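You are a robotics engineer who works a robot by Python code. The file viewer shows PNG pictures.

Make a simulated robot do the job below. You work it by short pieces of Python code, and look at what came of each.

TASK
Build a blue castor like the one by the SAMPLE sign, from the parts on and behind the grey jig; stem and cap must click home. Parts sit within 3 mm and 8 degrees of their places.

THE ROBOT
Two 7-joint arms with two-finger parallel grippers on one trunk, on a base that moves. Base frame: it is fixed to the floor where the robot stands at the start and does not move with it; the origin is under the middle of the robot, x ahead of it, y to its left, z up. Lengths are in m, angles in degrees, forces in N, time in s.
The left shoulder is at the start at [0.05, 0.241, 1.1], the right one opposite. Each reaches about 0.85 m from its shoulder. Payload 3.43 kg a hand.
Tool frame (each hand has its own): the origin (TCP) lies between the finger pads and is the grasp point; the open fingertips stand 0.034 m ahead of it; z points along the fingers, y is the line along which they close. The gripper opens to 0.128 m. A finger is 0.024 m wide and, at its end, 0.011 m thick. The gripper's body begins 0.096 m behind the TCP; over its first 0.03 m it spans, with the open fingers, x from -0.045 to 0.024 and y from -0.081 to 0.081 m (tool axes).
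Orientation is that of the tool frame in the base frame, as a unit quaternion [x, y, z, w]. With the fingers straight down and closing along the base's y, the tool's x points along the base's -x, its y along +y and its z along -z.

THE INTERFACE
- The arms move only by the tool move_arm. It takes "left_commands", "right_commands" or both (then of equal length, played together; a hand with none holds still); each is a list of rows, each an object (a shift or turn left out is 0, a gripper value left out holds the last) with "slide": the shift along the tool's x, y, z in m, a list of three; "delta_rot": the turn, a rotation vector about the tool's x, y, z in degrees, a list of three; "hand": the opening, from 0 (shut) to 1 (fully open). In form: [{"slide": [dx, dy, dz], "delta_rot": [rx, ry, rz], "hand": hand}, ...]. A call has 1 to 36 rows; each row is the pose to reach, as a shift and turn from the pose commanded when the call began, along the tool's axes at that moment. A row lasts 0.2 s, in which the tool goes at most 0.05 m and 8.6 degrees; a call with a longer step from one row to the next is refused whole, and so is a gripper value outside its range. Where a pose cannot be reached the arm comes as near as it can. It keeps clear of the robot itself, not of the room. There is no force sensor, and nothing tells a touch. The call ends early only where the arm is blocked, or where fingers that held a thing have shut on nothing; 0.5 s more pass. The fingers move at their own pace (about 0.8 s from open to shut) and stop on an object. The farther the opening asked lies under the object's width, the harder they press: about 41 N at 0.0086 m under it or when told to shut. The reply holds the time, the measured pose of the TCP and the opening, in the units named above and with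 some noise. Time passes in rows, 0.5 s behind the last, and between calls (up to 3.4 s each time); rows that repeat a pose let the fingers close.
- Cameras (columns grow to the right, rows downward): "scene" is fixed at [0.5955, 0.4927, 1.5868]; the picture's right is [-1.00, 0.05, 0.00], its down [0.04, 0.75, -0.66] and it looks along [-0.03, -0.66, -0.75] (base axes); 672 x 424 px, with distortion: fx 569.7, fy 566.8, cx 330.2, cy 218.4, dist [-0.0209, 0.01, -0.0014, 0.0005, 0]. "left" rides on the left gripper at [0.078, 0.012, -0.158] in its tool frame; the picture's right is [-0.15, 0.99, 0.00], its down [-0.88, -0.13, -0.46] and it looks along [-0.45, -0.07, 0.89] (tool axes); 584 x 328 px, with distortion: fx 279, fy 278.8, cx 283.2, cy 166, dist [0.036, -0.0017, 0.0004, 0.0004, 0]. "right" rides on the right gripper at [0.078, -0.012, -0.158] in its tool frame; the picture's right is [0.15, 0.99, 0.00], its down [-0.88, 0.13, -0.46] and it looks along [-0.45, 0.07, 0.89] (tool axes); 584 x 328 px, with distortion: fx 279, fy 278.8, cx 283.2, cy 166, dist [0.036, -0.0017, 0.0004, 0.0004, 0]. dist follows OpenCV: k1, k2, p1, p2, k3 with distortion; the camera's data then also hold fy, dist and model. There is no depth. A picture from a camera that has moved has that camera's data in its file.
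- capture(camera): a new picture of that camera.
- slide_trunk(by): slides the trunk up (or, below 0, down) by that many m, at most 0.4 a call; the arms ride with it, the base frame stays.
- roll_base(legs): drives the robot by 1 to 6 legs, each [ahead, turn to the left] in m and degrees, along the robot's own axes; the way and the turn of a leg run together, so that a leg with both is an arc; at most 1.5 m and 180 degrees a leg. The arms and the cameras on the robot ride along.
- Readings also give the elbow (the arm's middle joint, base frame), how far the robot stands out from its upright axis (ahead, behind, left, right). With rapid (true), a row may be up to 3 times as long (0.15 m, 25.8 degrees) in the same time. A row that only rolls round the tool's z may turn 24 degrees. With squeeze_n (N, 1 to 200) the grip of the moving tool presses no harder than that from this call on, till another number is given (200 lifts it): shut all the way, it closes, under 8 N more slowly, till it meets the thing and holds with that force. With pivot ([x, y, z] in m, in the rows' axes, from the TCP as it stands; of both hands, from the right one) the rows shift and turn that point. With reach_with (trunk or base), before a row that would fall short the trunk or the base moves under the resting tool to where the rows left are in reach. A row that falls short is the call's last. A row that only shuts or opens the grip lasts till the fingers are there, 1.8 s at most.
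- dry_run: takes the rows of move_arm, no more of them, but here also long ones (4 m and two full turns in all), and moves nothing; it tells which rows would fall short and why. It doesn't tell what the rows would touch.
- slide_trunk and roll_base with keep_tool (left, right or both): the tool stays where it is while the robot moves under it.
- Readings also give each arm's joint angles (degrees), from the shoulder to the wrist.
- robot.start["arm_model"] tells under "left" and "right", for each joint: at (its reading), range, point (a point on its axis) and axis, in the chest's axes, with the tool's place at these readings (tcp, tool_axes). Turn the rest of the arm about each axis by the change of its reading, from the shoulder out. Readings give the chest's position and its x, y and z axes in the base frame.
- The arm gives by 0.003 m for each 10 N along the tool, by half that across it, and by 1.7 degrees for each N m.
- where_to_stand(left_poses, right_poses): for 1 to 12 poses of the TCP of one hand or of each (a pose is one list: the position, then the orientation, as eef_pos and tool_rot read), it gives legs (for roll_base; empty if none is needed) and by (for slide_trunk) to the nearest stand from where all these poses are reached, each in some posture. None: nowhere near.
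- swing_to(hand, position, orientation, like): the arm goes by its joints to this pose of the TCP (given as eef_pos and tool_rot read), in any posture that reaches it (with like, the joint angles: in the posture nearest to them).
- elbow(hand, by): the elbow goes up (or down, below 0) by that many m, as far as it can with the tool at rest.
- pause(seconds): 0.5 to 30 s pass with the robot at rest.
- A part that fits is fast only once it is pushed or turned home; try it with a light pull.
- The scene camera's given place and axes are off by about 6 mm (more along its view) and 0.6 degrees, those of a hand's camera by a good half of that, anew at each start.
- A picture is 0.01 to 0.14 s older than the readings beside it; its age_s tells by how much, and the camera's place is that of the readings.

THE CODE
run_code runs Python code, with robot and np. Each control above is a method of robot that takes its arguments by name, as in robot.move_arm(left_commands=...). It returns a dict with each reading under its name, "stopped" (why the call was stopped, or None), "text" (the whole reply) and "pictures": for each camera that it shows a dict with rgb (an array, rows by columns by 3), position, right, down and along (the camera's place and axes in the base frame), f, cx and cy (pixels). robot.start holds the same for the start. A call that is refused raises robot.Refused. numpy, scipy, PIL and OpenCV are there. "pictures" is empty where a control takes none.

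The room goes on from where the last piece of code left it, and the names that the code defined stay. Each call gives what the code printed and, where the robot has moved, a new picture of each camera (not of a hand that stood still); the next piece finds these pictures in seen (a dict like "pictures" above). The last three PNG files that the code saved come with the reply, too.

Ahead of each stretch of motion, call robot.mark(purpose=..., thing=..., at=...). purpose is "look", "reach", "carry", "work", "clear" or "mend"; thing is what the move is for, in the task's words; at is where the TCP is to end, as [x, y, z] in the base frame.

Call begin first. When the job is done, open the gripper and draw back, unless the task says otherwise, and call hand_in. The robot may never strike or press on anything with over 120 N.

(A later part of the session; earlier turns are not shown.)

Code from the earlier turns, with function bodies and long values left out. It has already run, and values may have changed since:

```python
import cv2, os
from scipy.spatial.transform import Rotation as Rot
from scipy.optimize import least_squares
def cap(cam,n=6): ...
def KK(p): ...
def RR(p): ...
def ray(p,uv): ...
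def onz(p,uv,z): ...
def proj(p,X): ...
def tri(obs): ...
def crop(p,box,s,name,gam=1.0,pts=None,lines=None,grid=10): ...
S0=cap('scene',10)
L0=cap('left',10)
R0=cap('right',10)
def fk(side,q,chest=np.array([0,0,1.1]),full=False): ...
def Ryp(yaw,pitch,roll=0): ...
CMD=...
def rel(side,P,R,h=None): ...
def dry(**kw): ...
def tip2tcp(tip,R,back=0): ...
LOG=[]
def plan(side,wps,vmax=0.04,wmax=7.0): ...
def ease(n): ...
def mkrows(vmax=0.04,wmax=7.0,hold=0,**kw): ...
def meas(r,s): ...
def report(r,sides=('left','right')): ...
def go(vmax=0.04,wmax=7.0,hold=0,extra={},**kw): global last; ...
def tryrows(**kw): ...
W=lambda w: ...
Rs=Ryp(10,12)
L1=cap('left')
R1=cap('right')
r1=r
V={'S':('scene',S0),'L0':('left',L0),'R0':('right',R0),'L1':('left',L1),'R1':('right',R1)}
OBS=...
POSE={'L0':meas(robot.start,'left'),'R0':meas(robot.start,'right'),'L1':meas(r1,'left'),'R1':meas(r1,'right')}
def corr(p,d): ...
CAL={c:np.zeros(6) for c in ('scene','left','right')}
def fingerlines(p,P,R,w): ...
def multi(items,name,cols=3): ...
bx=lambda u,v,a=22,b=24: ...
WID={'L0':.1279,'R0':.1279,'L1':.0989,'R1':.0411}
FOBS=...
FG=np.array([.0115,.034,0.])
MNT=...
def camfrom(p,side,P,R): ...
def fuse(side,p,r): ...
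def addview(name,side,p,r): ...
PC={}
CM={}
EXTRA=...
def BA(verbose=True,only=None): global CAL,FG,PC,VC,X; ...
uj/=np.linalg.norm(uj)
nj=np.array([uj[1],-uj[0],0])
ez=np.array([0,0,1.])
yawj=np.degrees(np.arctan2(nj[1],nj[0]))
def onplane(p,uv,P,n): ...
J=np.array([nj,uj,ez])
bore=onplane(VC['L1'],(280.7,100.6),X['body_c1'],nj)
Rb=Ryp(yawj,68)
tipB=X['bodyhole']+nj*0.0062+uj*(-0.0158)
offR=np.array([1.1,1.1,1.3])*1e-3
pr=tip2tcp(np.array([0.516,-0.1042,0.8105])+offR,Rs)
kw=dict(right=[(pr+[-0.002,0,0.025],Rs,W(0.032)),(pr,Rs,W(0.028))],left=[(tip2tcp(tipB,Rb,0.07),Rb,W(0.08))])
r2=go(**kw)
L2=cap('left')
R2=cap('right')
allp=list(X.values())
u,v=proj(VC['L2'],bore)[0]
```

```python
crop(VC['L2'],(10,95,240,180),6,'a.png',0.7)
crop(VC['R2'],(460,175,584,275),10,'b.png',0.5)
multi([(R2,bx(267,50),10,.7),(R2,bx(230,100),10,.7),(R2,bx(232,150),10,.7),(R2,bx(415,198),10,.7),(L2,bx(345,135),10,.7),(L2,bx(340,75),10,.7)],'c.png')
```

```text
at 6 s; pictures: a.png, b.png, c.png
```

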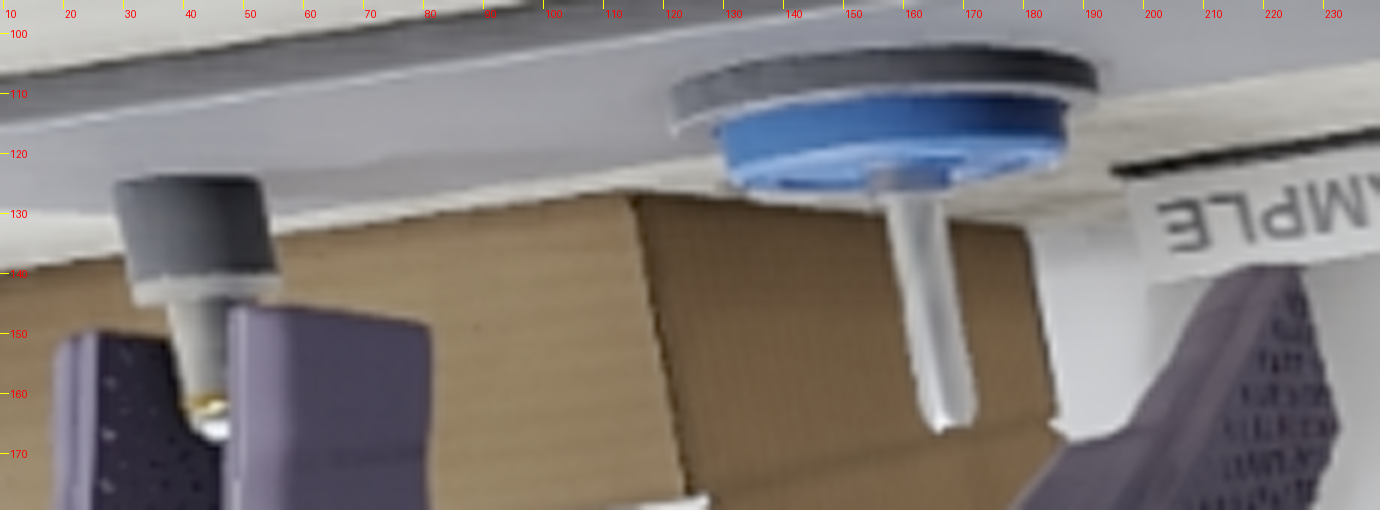

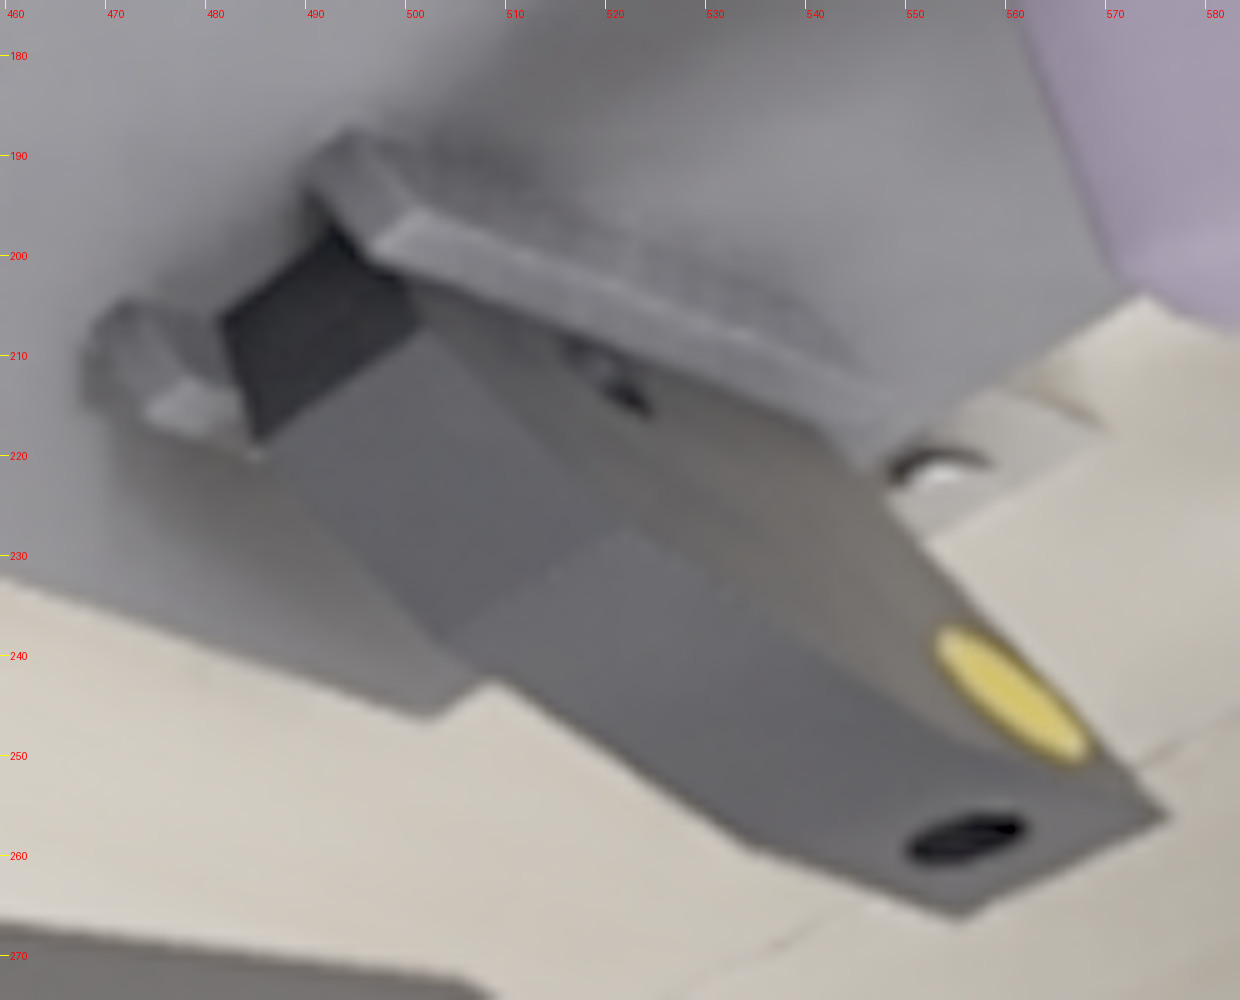

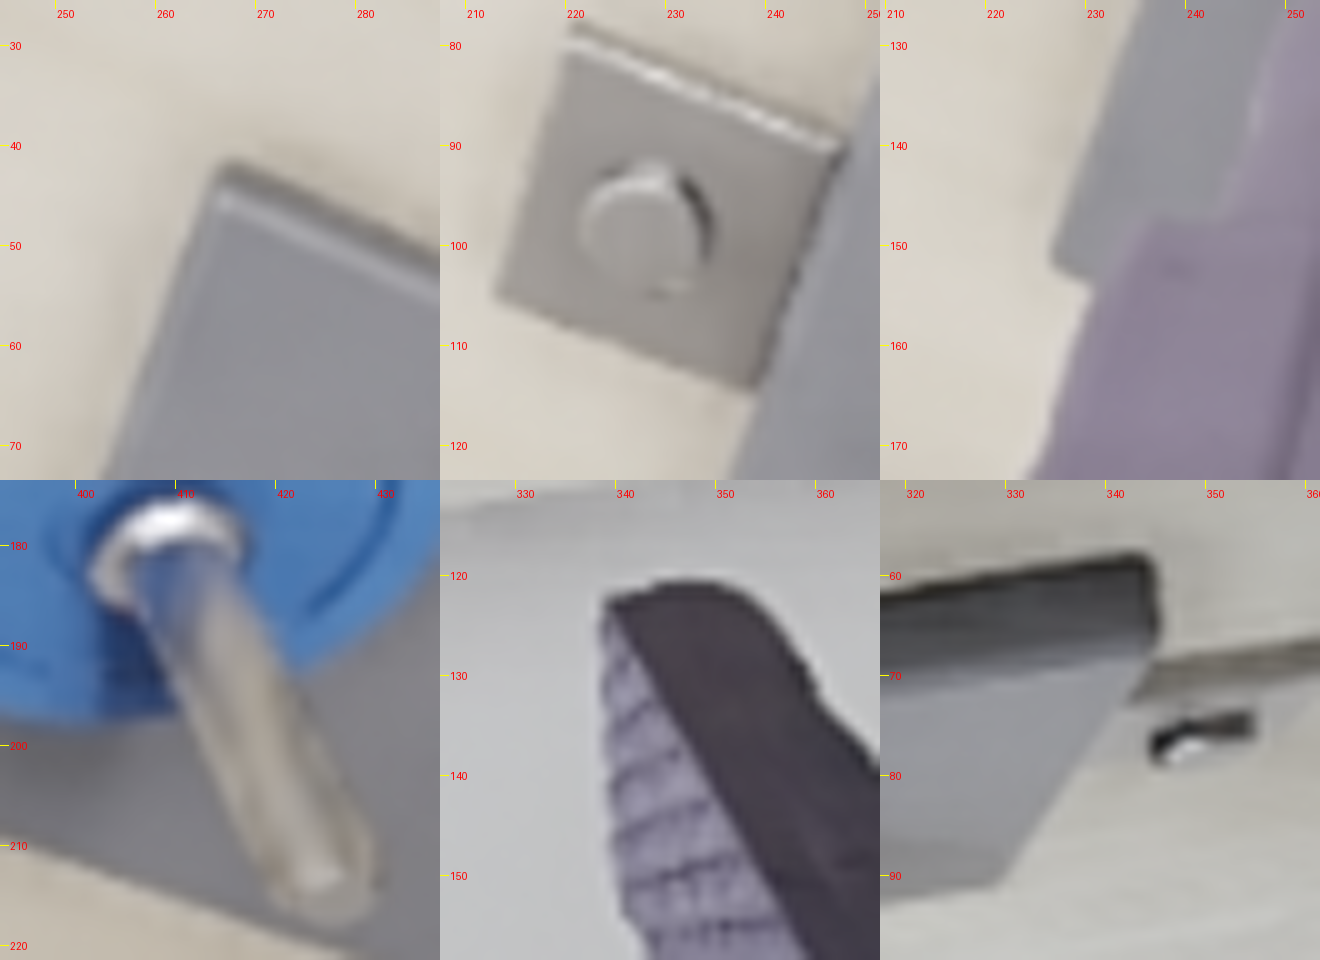

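```python
def addobs(v,d):
    for k,uv in d.items(): OBS.setdefault(k,{})[v]=uv
addobs('L2',{'axletop':(168.3,166.2),'collar':(161.3,125.7),'stemcol':(43.9,144.3),'dot':(303.2,133.8),'body_v1':(251.1,115.3),'body_e1':(261.8,134.9),'jig_nl':(345.6,66.5),'jig_fl':(329.6,90.9),'scap':(306.6,158.0),'wall_r':(247.6,104.7),'wall_l':(309.4,95.5)})
addobs('R2',{'stemtop':(282.7,152.2),'stemcol':(283.5,135.8),'axletop':(425.8,215),'collar':(409.8,181.5),'jig_nr':(264.8,44.4),'jig_fr':(226.3,152),'screwR':(227.4,99.5),'dot':(560.7,244),'bodyhole':(556.1,258.3),'body_c1':(577,256.1),'body_c2':(555.4,266.8),'body_d2':(534.5,259.3),'body_e1':(522,227),'body_e2':(503.6,238.6),'body_v1':(502.3,207.1),'wall_r':(501.3,194.9),'jig_fl':(502.3,246.8)})
FOBS+= [('L2','L2',1,1,(338.6,122.3)),('L2','L2',1,-1,(226,138.3)),('L2','L2',-1,-1,(232.8,165.7)),('L2','R2',1,-1,(25.3,149.4)),('R2','R2',1,1,(304.8,131.3))]
del OBS['screwL']
BA(only=['L2','R2'])
Rs2=Ryp(65,12)
stemT=CMD['right'][1].T@(X['stemcol']-CMD['right'][0])   # collar top centre in the commanded tool frame
def stemtcp(z,R=Rs2,dxy=(0,0)): return np.array([X['bodyhole'][0]+dxy[0],X['bodyhole'][1]+dxy[1],z])-R@stemT
P0=CMD['right'][0].copy()
path=[(P0+[0,0,0.03],Rs),(P0+[0,0.01,0.07],Ryp(12,12)),(stemtcp(0.895,Ryp(55,12))+[0,-0.035,0],Ryp(55,12)),(stemtcp(0.868),Rs2)]
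tryrows(right=path)
```

```text
cost 103.78672641329685 200 finger [0.0116 0.0338 0.0013]
scene [-3.6 -2.5  6.3] [ 0.1  -0.27  0.32]
left [-1.8 -1.3 -0.3] [-0.01  0.2  -0.02]
right [ 0.9 -1.8  0.1] [-0.38 -0.21 -0.02]
L0 fit-read [ 0.6 -0.2 -0.1] fit-cmd [ 0.7  0.2 -0. ] [-0.08 -0.07 -0.02]
R0 fit-read [-0.2  0.7  0.4] fit-cmd [ 0.4 -0.3 -0.2] [ 0.16 -0.05  0.02]
L1 fit-read [-0.1 -0.4  0.3] fit-cmd [ 0.   0.5 -0.1] [-0.09 -0.13  0.06]
R1 fit-read [-0.5 -0.  -0. ] fit-cmd [-1.4 -1.  -1. ] [ 0.11 -0.08 -0.16]
L2 fit-read [ 0.   0.1 -0. ] fit-cmd [ 1.5  0.5 -0.1] [0.05 0.18 0.21]
R2 fit-read [ 0.2 -0.  -0.6] fit-cmd [-0.1 -0.3  0.3] [ 0.05  0.03 -0.29]
finger rms 0.3240661586686071
axletop [0.5238 0.0096 0.8424] {'S': (-0.0, 0.1), 'L0': (-0.1, -0.2), 'R0': (0.1, 0.1), 'L1': (0.1, 0.4), 'R1': (0.4, -0.0), 'L2': (-0.5, -1.2), 'R2': (0.1, 0.3)}
collar [0.5237 0.0098 0.805 ] {'S': (-0.1, 0.1), 'L0': (-0.2, 0.4), 'R0': (0.4, 0.2), 'L1': (0.2, -0.4), 'R1': (-0.1, 0.1), 'L2': (-0.1, 0.5), 'R2': (-0.2, -0.6)}
stemtop [ 0.5139 -0.1043  0.8277] {'S': (-0.1, 0.4), 'R0': (0.0, -0.2), 'R1': (0.0, -0.5), 'L1': (-0.2, 0.4), 'R2': (0.0, 0.2)}
stemcol [ 0.5135 -0.1046  0.8073] {'S': (0.1, 0.1), 'R1': (-0.2, -0.4), 'L1': (0.2, 0.0), 'L2': (0.6, 0.2), 'R2': (-0.1, -0.1)}
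bodyhole [0.5354 0.1401 0.8397] {'S': (-0.3, 0.0), 'L0': (-0.1, -0.0), 'L1': (-0.1, -0.1), 'R1': (-0.1, -0.0), 'R2': (0.2, 0.0)}
dot [0.5267 0.143  0.8307] {'L0': (-0.2, 0.3), 'L1': (0.0, 0.1), 'R1': (-0.2, -0.1), 'L2': (0.2, 0.1), 'R2': (0.1, -0.1)}
jig_nr [ 0.4617 -0.1346  0.7868] {'S': (-0.3, -0.5), 'L0': (0.2, -0.1), 'R0': (-0.1, 0.0), 'L1': (-0.4, -0.1), 'R1': (-0.2, 0.3), 'R2': (0.4, -0.0)}
jig_fr [ 0.5593 -0.1433  0.7868] {'S': (0.0, -0.5), 'R0': (-0.1, -0.4), 'L1': (0.1, -0.6), 'R1': (0.1, 0.1), 'R2': (-0.1, 0.2)}
jig_nl [0.4897 0.1824 0.7868] {'L0': (0.0, -0.2), 'L1': (-0.1, 0.2), 'R1': (-0.0, -0.1), 'L2': (0.1, 0.0)}
jig_fl [0.5876 0.1738 0.7869] {'L0': (-0.1, 0.0), 'L1': (-0.2, 0.3), 'R1': (-0.3, -0.0), 'L2': (0.2, -0.3), 'R2': (0.2, -0.1)}
body_c1 [0.5276 0.1516 0.8394] {'S': (0.0, -0.1), 'L0': (0.2, -0.2), 'L1': (-0.1, -0.1), 'R1': (0.1, 0.1), 'R2': (-0.1, 0.0)}
body_c2 [0.5454 0.1503 0.8395] {'S': (0.0, -0.3), 'L0': (0.1, 0.1), 'L1': (0.2, 0.0), 'R1': (-0.1, -0.1), 'R2': (0.1, -0.0)}
body_d2 [0.5424 0.1258 0.8398] {'L1': (-0.0, 0.1), 'R1': (0.1, 0.2), 'R2': (-0.1, -0.2)}
body_e1 [0.5235 0.1054 0.8264] {'L1': (-0.3, 0.0), 'R1': (-0.2, -0.1), 'S': (-0.0, 0.4), 'L2': (-0.0, -0.0), 'R2': (0.1, 0.1)}
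body_e2 [0.541  0.1036 0.8264] {'L1': (0.1, -0.1), 'R1': (0.2, -0.0), 'S': (0.2, -0.1), 'R2': (-0.3, 0.1)}
body_v1 [0.5226 0.0983 0.8076] {'L1': (-0.1, -0.2), 'R1': (0.2, 0.1), 'L2': (-0.0, 0.0), 'R2': (-0.2, 0.1)}
screwR [ 0.5098 -0.1517  0.7853] {'S': (0.1, 0.2), 'R0': (0.0, 0.5), 'R1': (0.0, -0.1), 'L1': (0.1, 0.5), 'R2': (-0.0, -0.3)}
wall_r [0.5165 0.0977 0.7987] {'L1': (0.2, -0.6), 'R1': (0.3, 0.2), 'L2': (-0.3, 0.0), 'R2': (-0.3, 0.2)}
wall_l [0.5217 0.1528 0.7985] {'L1': (-0.2, 0.0), 'R1': (0.0, 0.0), 'L2': (0.1, -0.0)}
scap [0.7446 0.1296 0.8668] {'S': (0.1, 0.2), 'L1': (0.1, 0.2), 'L2': (-0.2, -0.1)}
13 right hand would fall short: row 11, 12, 13 (row 11: joint 7 at its end (1 is at the shoulder); short by 0.018 m and 4.0 degrees; another posture of the arm reaches the last pose; with reach_with the robot looks for a place from which the rows are in reach)
at 6 s; pictures: scene
```

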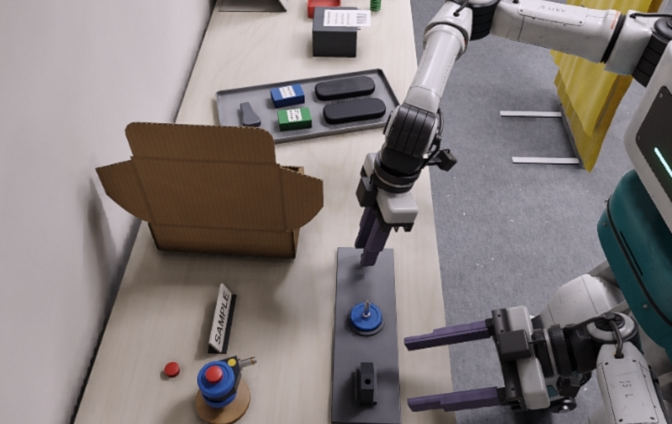

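```python
for yw in (50,45,40,35):
    Rs2=Ryp(yw,12)
    path=[(P0+[0,0,0.03],Rs),(P0+[0,0.01,0.07],Ryp(12,12)),(stemtcp(0.895,Ryp(yw-5,12))+[0,-0.035,0],Ryp(yw-5,12)),(stemtcp(0.868,Rs2),Rs2)]
    tryrows(right=path+[(stemtcp(0.82,Rs2),Rs2)])
```

```text
13 every row is in reach
13 every row is in reach
13 every row is in reach
13 every row is in reach
at 6 s; pictures: scene
```

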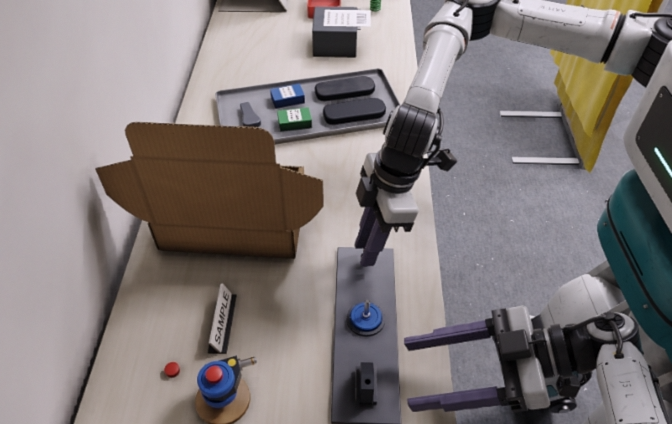

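```python
def grip(side,h,**extra):
    global last
    r=robot.move_arm(**{side+'_commands':[{'hand':float(h)}]},**extra);CMD[side][2]=h;last=r;LOG.append(r);report(r,[side]);return r
Rs2=Ryp(42,12)
path=[(P0+[0,0,0.035],Rs),(P0+[0,0.012,0.072],Ryp(12,12)),(stemtcp(0.892,Ryp(37,12))+[0,-0.035,0],Ryp(37,12)),(stemtcp(0.867,Rs2),Rs2)]
r=grip('right',0)
if 0.005<r['right_gripper_width']<0.013:
    robot.mark(purpose='carry',thing='stem to the hole in the castor body',at=[float(x) for x in path[-1][0]])
    r3=go(right=path,vmax=0.035)
    L3=cap('left');R3=cap('right');S3=cap('scene');addview('R3','right',R3,r3)
    L3c=dict(VC['L2'],rgb=L3['rgb'],rgbf=L3['rgbf'])
    ax=[X['bodyhole']+ez*t for t in (0,0.05)]
    crop(VC['R3'],(235,70,345,180),10,'a.png',0.6,lines=[proj(VC['R3'],ax)])
    crop(L3c,(265,115,350,205),12,'b.png',0.7,lines=[proj(L3c,ax)])
```

```text
t 6.4 stopped None base [0.0006, 0.0019, 0.1] chest [-0.0005, 0.0005, 1.0998]
  right tcp [ 0.5098 -0.1045  0.8452] tip [ 0.5168 -0.1032  0.8119] err mm [-0.3 -0.2  0.1] rot [ 0.13  0.03 -0.3 ] w 0.0094 
    q [92.2, 30.3, -97.2, 97.5, -99.1, 77.3, -121.0] elb [0.3279, -0.3816, 1.108]
t 9.1 stopped None base [0.0006, 0.0019, 0.1] chest [-0.0005, 0.0005, 1.0998]
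  right tcp [0.5322 0.1382 0.9038] tip [0.5376 0.143  0.8706] err mm [-0.2 -0.3 -0.9] rot [ 0.17 -0.22 -0.18] w 0.0094 
    q [94.7, -12.1, -90.2, 52.5, -90.5, 80.6, -156.9] elb [0.3496, -0.1575, 1.1224]
at 9 s; pictures: scene, right, a.png, b.png
```

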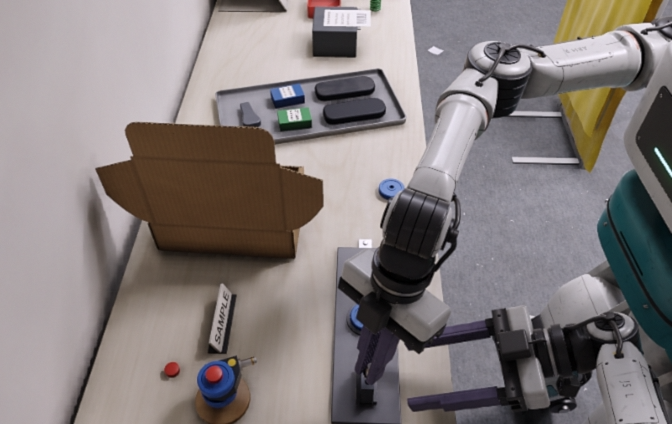

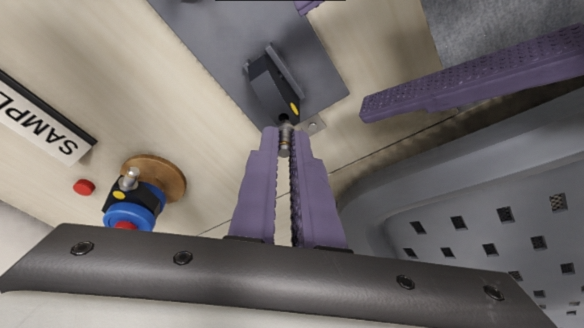

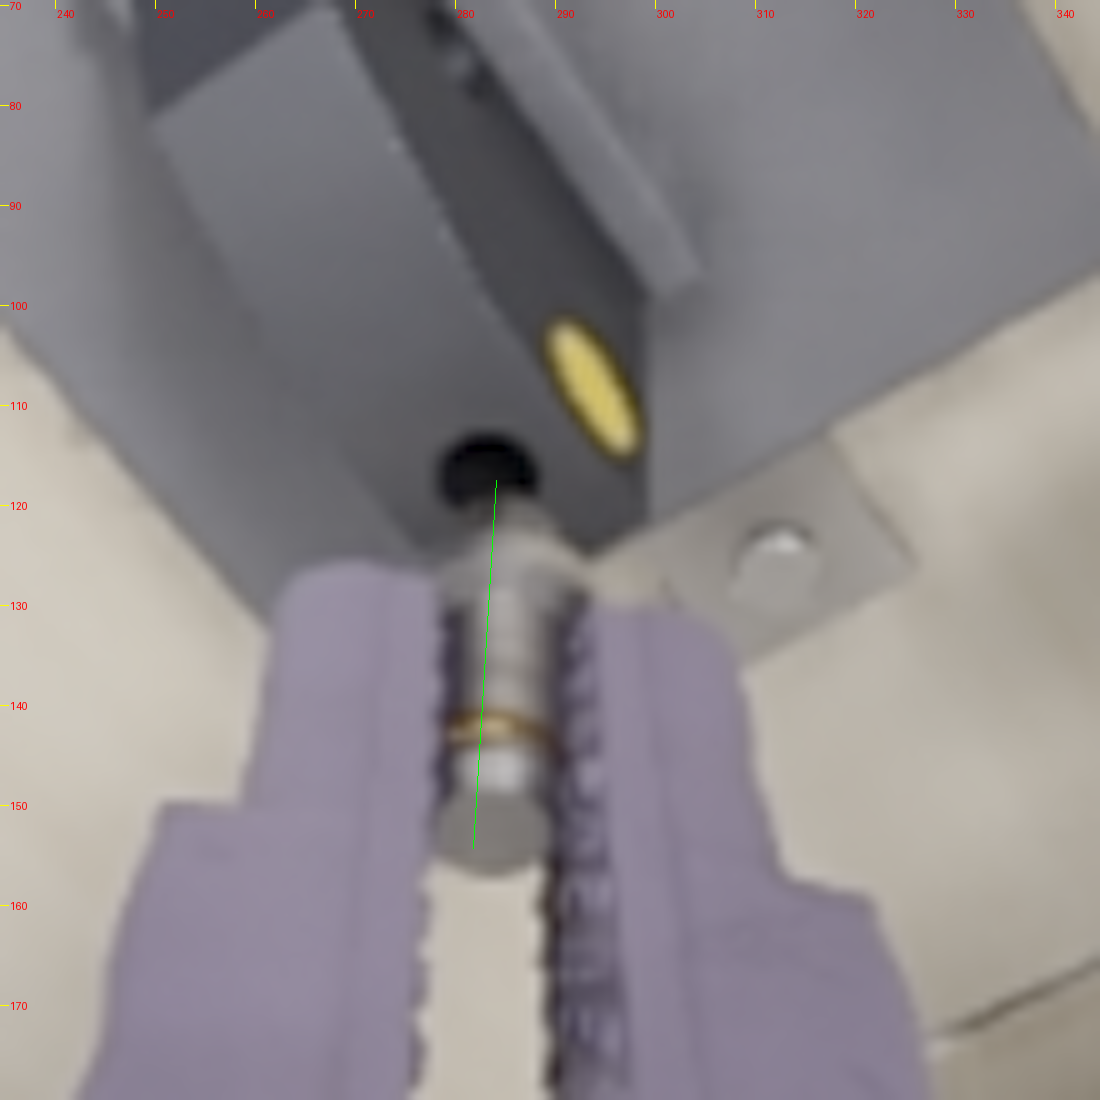

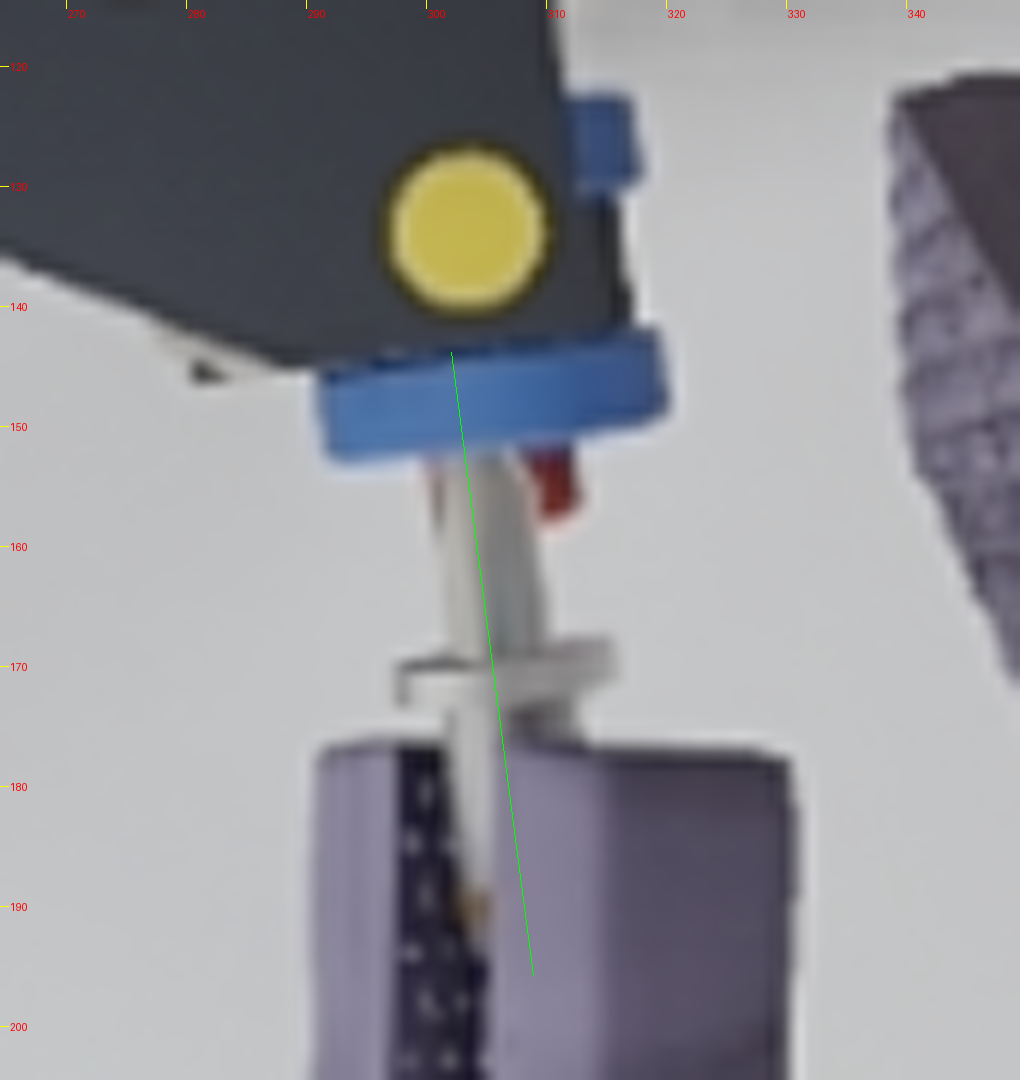

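```python
def blob(p,uv,r=9,kind='yellow',th=0.5):
    a=p['rgbf'];u,v=int(round(uv[0])),int(round(uv[1]));w=a[v-r:v+r+1,u-r:u+r+1]
    m={'yellow':w[...,0]+w[...,1]-2*w[...,2],'dark':-w.sum(2),'red':w[...,0]-w[...,1],'blue':w[...,2]-w[...,0],'bright':w.sum(2)}[kind]
    m=cv2.resize(m,None,fx=8,fy=8,interpolation=cv2.INTER_CUBIC);c=m.shape[0]//2
    hi=np.median(m[c-8:c+8,c-8:c+8]);lo=np.median(np.r_[m[0],m[-1],m[:,0],m[:,-1]])
    n,l=cv2.connectedComponents((m>lo+th*(hi-lo)).astype(np.uint8));ys,xs=np.nonzero(l==l[c,c])
    return (round((xs.mean()+.5)/8-.5+u-r,2),round((ys.mean()+.5)/8-.5+v-r,2)),np.sqrt(np.linalg.eigvalsh(np.cov(xs,ys)))*4/8
print(blob(R3,(294,108)),blob(R3,(119,195)),blob(L3,(303,134),8),blob(L2,(303,134),8),blob(L1,(301,125),5,'dark'),blob(R2,(556,258),7,'dark'),blob(S0,(367,381),4,'dark'))
crop(VC['R3'],(235,35,355,140),10,'a.png',0.5)
crop(VC['R3'],(60,140,200,240),9,'b.png',0.7)
crop(S3,(345,360,395,410),16,'c.png',0.5)
```

```text
((np.float64(293.93), np.float64(108.37)), array([ 4.5533, 12.8834])) ((np.float64(118.38), np.float64(194.45)), array([ 7.3019, 12.0401])) ((np.float64(303.43), np.float64(133.74)), array([12.365 , 12.4417])) ((np.float64(303.21), np.float64(133.86)), array([12.2966, 12.4686])) ((np.float64(301.2), np.float64(125.32)), array([5.2188, 7.5528])) ((np.float64(556.14), np.float64(258.45)), array([ 4.7162, 12.7092])) ((np.float64(367.3), np.float64(381.31)), array([5.2757, 5.6299]))
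at 9 s; pictures: a.png, b.png, c.png
```

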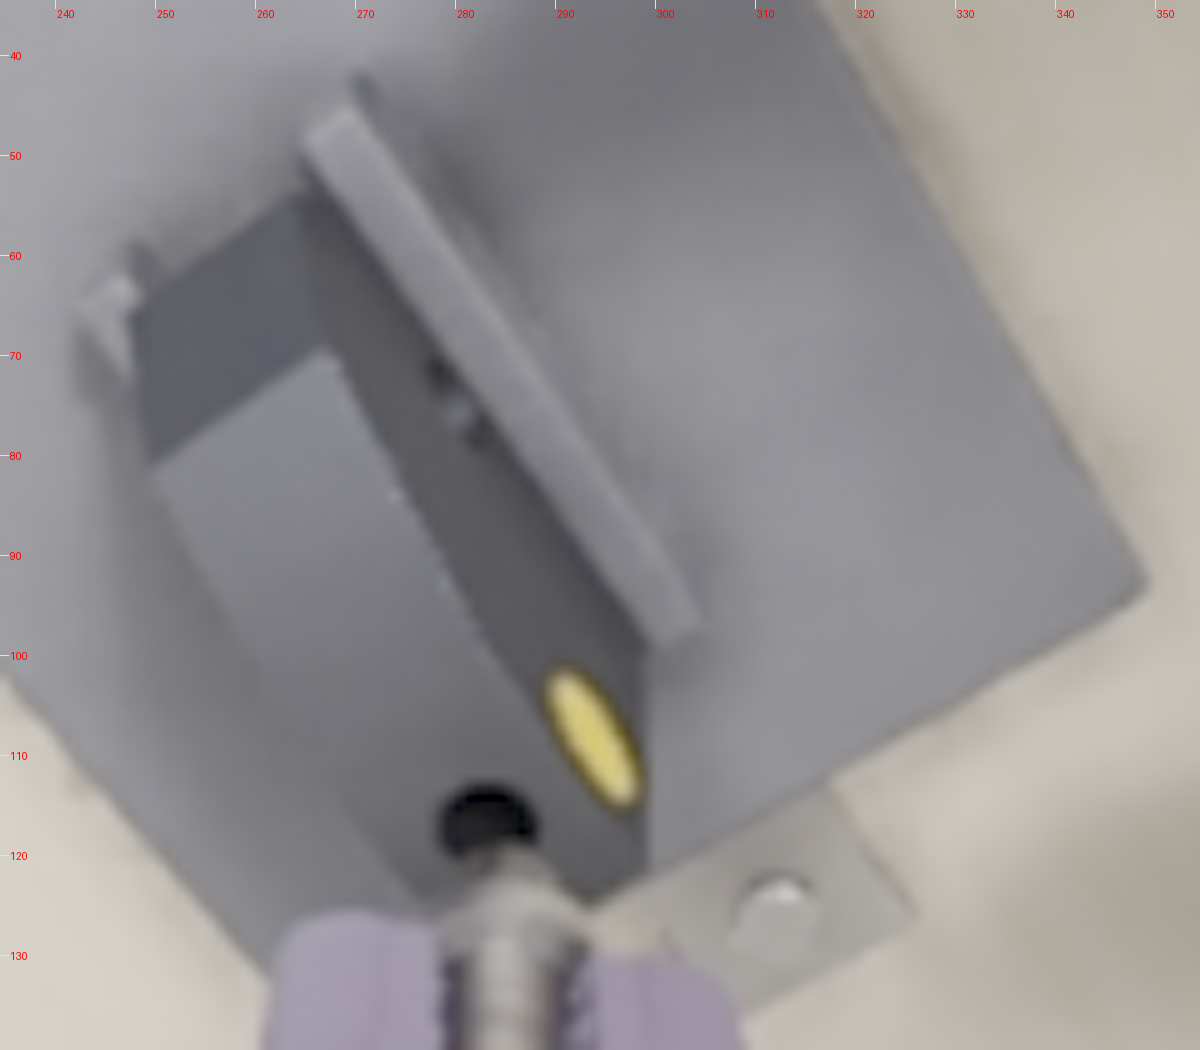

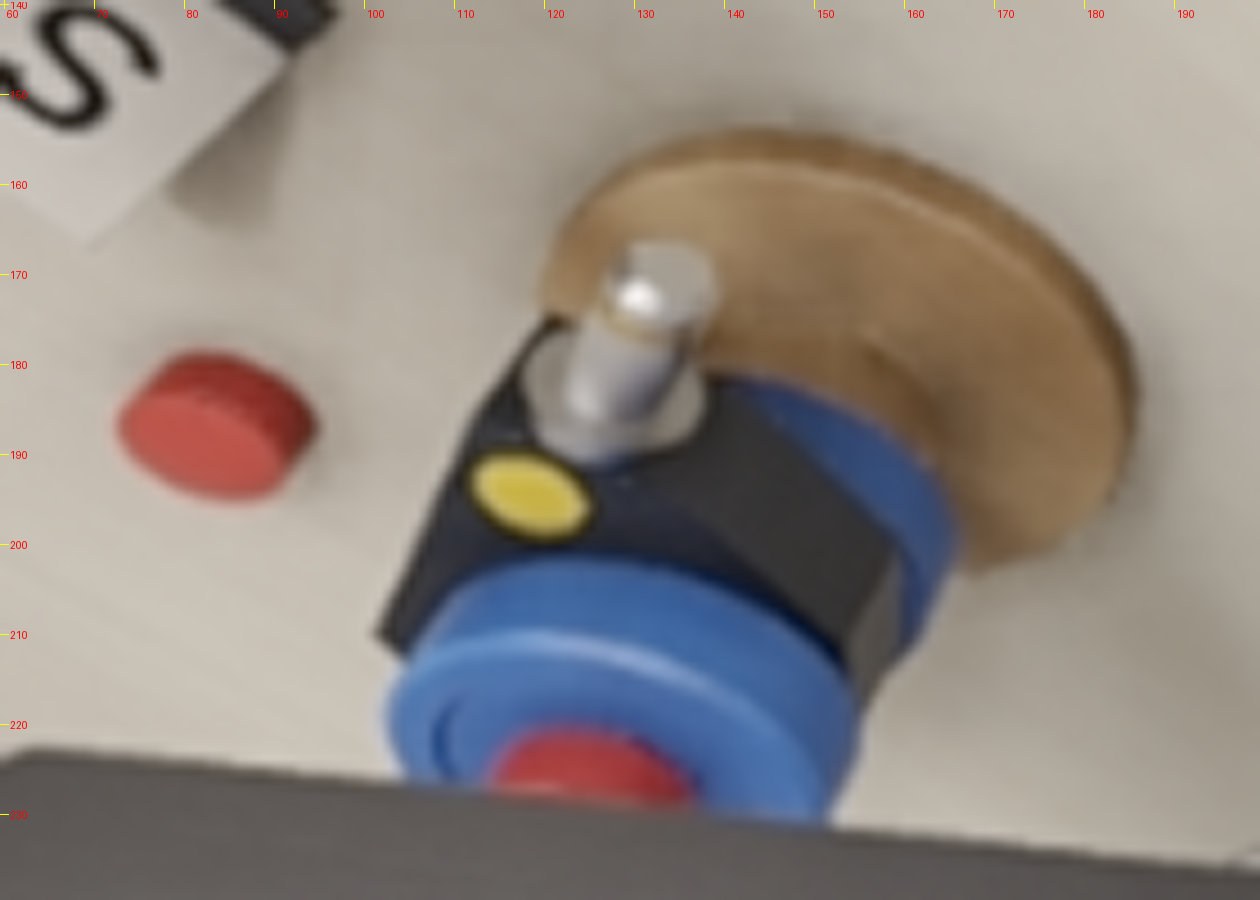

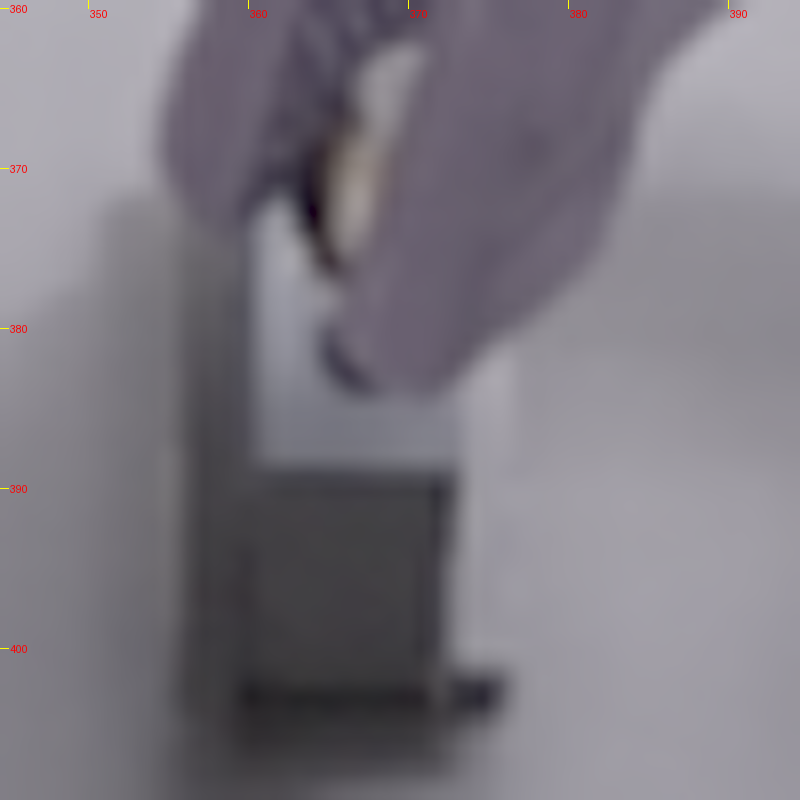

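```python
addobs('R3',{'bodyhole':(283.3,117.1),'dot':(293.93,108.37),'body_c1':(299.5,121),'body_e1':(267.6,69),'body_e2':(249.5,81.6),'body_v1':(264,54.2),'wall_r':(269.4,44.7),'wall_l':(305,96.5),'jig_nl':(349.7,93.4),'sdot':(118.38,194.45),'cap':(81.8,189.3)})
OBS['bodyhole'].update(L1=(301.2,125.32),R2=(556.14,258.45),S=(367.3,381.3))
BA(only=['R3'])
def circ(C,r,n=ez,k=48):
    n=np.array(n,float);a=np.cross(n,[0.3,1,0.1]);a/=np.linalg.norm(a);b=np.cross(n,a);t=np.linspace(0,2*np.pi,k)
    return np.array(C)+r*(np.outer(np.cos(t),a)+np.outer(np.sin(t),b))
L3c=dict(VC['L2'],rgb=L3['rgb'],rgbf=L3['rgbf'],cx=283.2+0.22,cy=166-0.12)
H=X['bodyhole']
tipL=onplane(L3c,(304.15,152.2),H,nj);colL=onplane(L3c,(306.8,172.3),H,nj);print('left cam: tip',J@(tipL-H),'collar top',J@(colL-H))
top=onz(VC['R3'],(283.7,152.3),colL[2]+0.0203);print('top from right cam',J@(top-H))
tipR=onz(VC['R3'],(285.3,122.6),tipL[2]);print('tip from right cam',J@(tipR-H))
P,R=PC['R3'];st=PC['R2'][1].T@(X['stemcol']-PC['R2'][0]);print('in tool before close',st);st[1]=0;print('from kinematics',J@(P+R@st-H))
c=(top+tipR)/2;c[2]=colL[2]
mod=[circ(c+ez*.0203,.0043),circ(c,.0087),circ(c-ez*.0035,.0087),circ(c-ez*.0187,.004),circ(H,.0043)]
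crop(VC['R3'],(260,100,310,165),18,'a.png',0.6,lines=[proj(VC['R3'],m) for m in mod])
crop(L3c,(280,135,330,200),18,'b.png',0.9,lines=[proj(L3c,m) for m in mod])
```

```text
cost 113.03103188662575 222 finger [0.0116 0.0338 0.0013]
scene [-3.8 -2.7  6.6] [ 0.09 -0.26  0.33]
left [-1.7 -1.2 -0.2] [ 0.    0.18 -0.01]
right [ 1.  -1.6 -0. ] [-0.35 -0.24 -0.01]
L0 fit-read [ 0.7 -0.3 -0.1] fit-cmd [ 0.9  0.2 -0. ] [-0.07 -0.08 -0.03]
R0 fit-read [-0.1  0.7  0.4] fit-cmd [ 0.4 -0.3 -0.3] [ 0.16 -0.06  0.02]
L1 fit-read [-0.  -0.5  0.2] fit-cmd [ 0.1  0.4 -0.2] [-0.09 -0.13  0.06]
R1 fit-read [-0.5 -0.1 -0.1] fit-cmd [-1.4 -1.1 -1. ] [ 0.11 -0.09 -0.18]
L2 fit-read [ 0.   0.1 -0.1] fit-cmd [ 1.5  0.4 -0.2] [0.04 0.18 0.2 ]
R2 fit-read [ 0.2 -0.1 -0.7] fit-cmd [-0.1 -0.4  0.2] [ 0.05  0.02 -0.3 ]
R3 fit-read [-0.3  0.3  0.4] fit-cmd [-0.8 -0.   0.5] [ 0.08 -0.26 -0.13]
finger rms 0.3220032222945987
bodyhole [0.5356 0.1399 0.8396] {'S': (-0.4, -0.1), 'L0': (-0.1, -0.0), 'L1': (-0.1, -0.1), 'R1': (-0.2, 0.0), 'R2': (0.2, -0.1), 'R3': (0.1, 0.1)}
dot [0.5268 0.1429 0.8306] {'L0': (-0.2, 0.3), 'L1': (0.0, 0.1), 'R1': (-0.2, -0.1), 'L2': (0.2, 0.1), 'R2': (0.1, -0.1), 'R3': (0.1, -0.0)}
jig_nl [0.4898 0.1823 0.7867] {'L0': (0.0, -0.2), 'L1': (-0.0, 0.2), 'R1': (-0.0, -0.1), 'L2': (0.1, -0.0), 'R3': (0.0, 0.0)}
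body_c1 [0.5277 0.1513 0.8393] {'S': (0.0, -0.1), 'L0': (0.2, -0.2), 'L1': (-0.2, -0.1), 'R1': (0.1, 0.0), 'R2': (-0.1, 0.0), 'R3': (0.0, 0.2)}
body_e1 [0.5235 0.1052 0.8263] {'L1': (-0.4, -0.1), 'R1': (-0.1, -0.2), 'S': (0.1, 0.4), 'L2': (-0.1, -0.0), 'R2': (0.3, 0.0), 'R3': (-0.4, 0.3)}
body_e2 [0.5411 0.1035 0.8263] {'L1': (0.1, -0.0), 'R1': (0.2, -0.0), 'S': (0.1, -0.1), 'R2': (-0.3, 0.1), 'R3': (0.0, -0.0)}
body_v1 [0.5228 0.0983 0.8074] {'L1': (0.1, -0.2), 'R1': (0.2, 0.2), 'L2': (0.2, -0.1), 'R2': (-0.2, 0.2), 'R3': (-0.0, -0.5)}
wall_r [0.5168 0.0976 0.7985] {'L1': (0.3, -0.5), 'R1': (0.2, 0.3), 'L2': (-0.3, 0.0), 'R2': (-0.4, 0.2), 'R3': (0.2, -0.1)}
wall_l [0.5219 0.1528 0.7983] {'L1': (-0.1, 0.0), 'R1': (0.1, 0.1), 'L2': (0.1, -0.0), 'R3': (-0.1, -0.2)}
sdot [0.7253 0.1015 0.8423] {'S': (-0.1, -0.0), 'L1': (-0.3, 0.0), 'R3': (0.1, 0.1)}
cap [0.8247 0.0791 0.7894] {'S': (-0.0, -0.2), 'L1': (0.3, -0.2), 'R3': (-0.1, 0.0)}
left cam: tip [0.     0.0007 0.008 ] collar top [0.     0.0007 0.0273]
top from right cam [-0.0013  0.0014  0.0476]
tip from right cam [-0.0013  0.0013  0.008 ]
in tool before close [ 0.0045 -0.0005  0.038 ]
from kinematics [-0.0012  0.0008  0.0275]
at 9 s; pictures: a.png, b.png
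```

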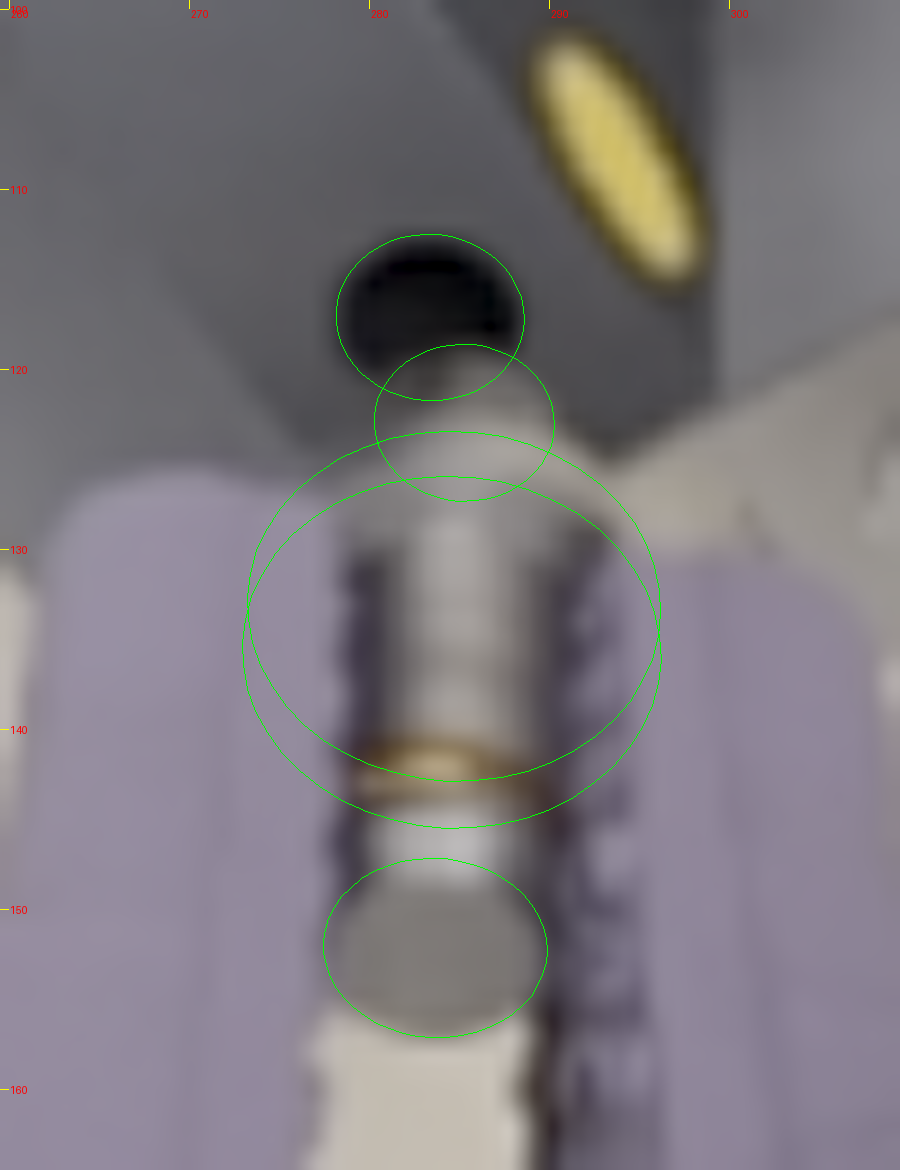

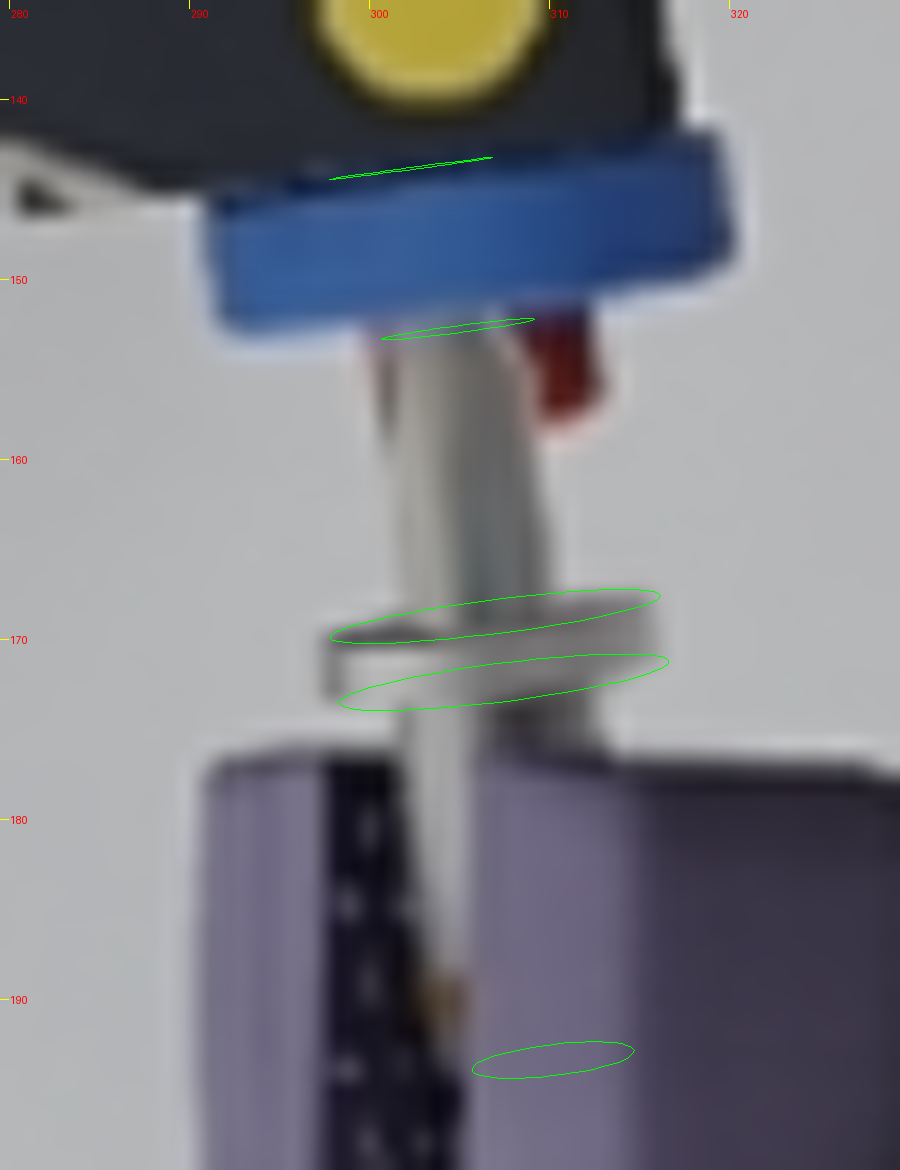

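```python
Pa=CMD['right'][0]+nj*0.0014-uj*0.0008
robot.mark(purpose='carry',thing='stem into the hole of the castor body',at=[float(x) for x in Pa-ez*0.014])
r4=go(right=[(Pa-ez*0.003,Rs2),(Pa-ez*0.014,Rs2)],vmax=0.004)
def look_stem(r):
    global Lx,Rx
    Lx=cap('left',4);Rx=cap('right',4)
    Lc=dict(L3c,rgb=Lx['rgb'],rgbf=Lx['rgbf'])
    P,R=fuse('right',Rx,r);print('fused err',np.round((P-CMD['right'][0])*1e3,1),'dot',blob(Lx,(303,134),8)[0])
    multi([(Lc,(275,122,330,192),12,.7,dict(pts=proj(Lc,[H+ez*t for t in (0,.005,.01,.015,.02)]))),(Rx,(258,98,313,168),12,.6)],'a.png',2)
look_stem(r4)
```

```text
t 10.9 stopped None base [0.0006, 0.0019, 0.1] chest [-0.0005, 0.0005, 1.0998]
  right tcp [0.5326 0.1373 0.8909] tip [0.538  0.1421 0.8577] err mm [-1.1 -0.2  0.2] rot [ 0.17 -0.22 -0.18] w 0.0094 
    q [93.3, -11.7, -91.1, 53.2, -91.3, 79.3, -156.5] elb [0.3464, -0.1597, 1.118]
fused err [-1.  -0.9 -0.4] dot (np.float64(302.36), np.float64(133.82))
at 11 s; pictures: scene, right, a.png
```

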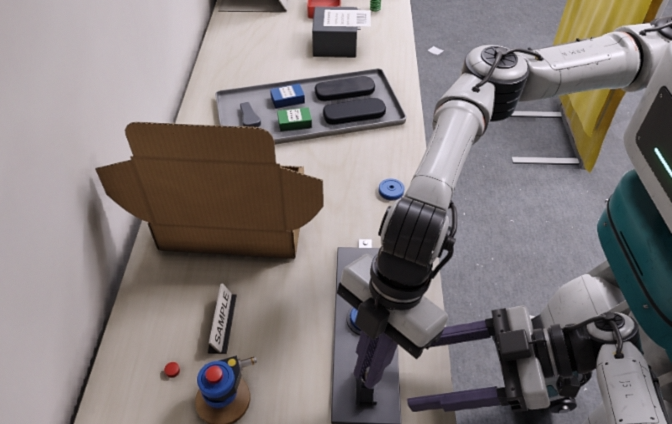

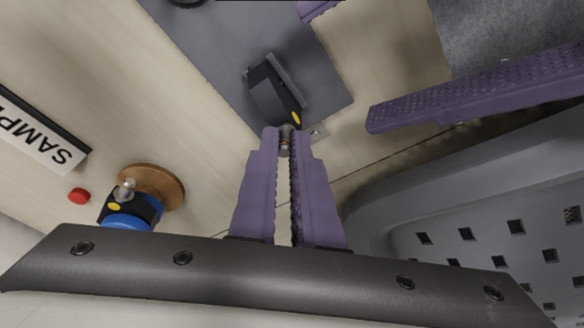

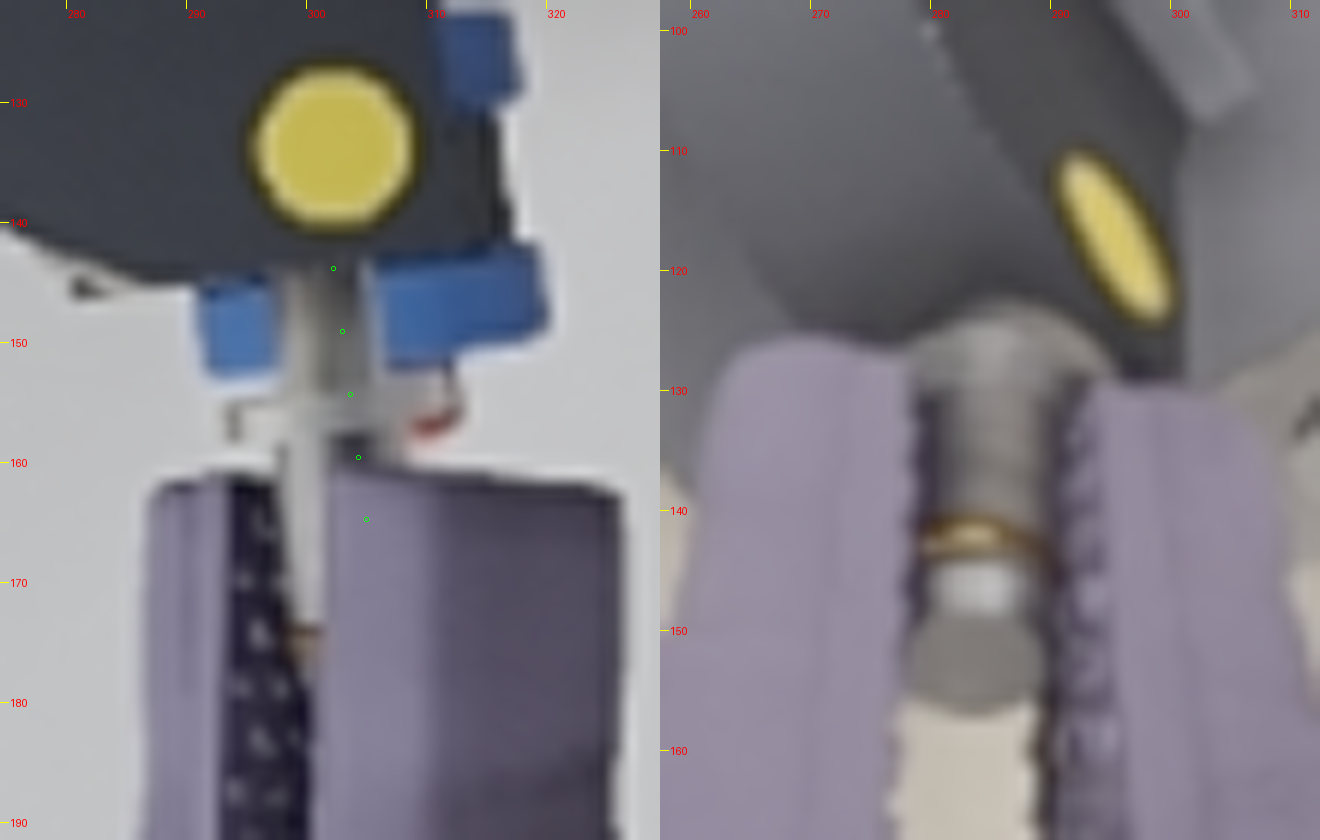

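```python
robot.mark(purpose='work',thing='stem: press it home in the castor body',at=[float(x) for x in Pa-ez*0.0236])
r5=go(right=[(Pa-ez*0.0336,Rs2)],vmax=0.004,hold=1)
look_stem(r5)
```

```text
t 12.8 stopped None base [0.0006, 0.0019, 0.1] chest [-0.0004, -0.0015, 1.1007]
  right tcp [0.5326 0.138  0.8797] tip [0.5382 0.1429 0.8465] err mm [-1.1  0.5  8.6] rot [ 0.3  -0.54 -0.29] w 0.0094 
    q [92.3, -11.9, -91.7, 52.8, -91.9, 78.3, -156.6] elb [0.3476, -0.1557, 1.1114]
fused err [-1.1  0.2  9.3] dot (np.float64(302.74), np.float64(133.22))
at 13 s; pictures: scene, right, a.png
```

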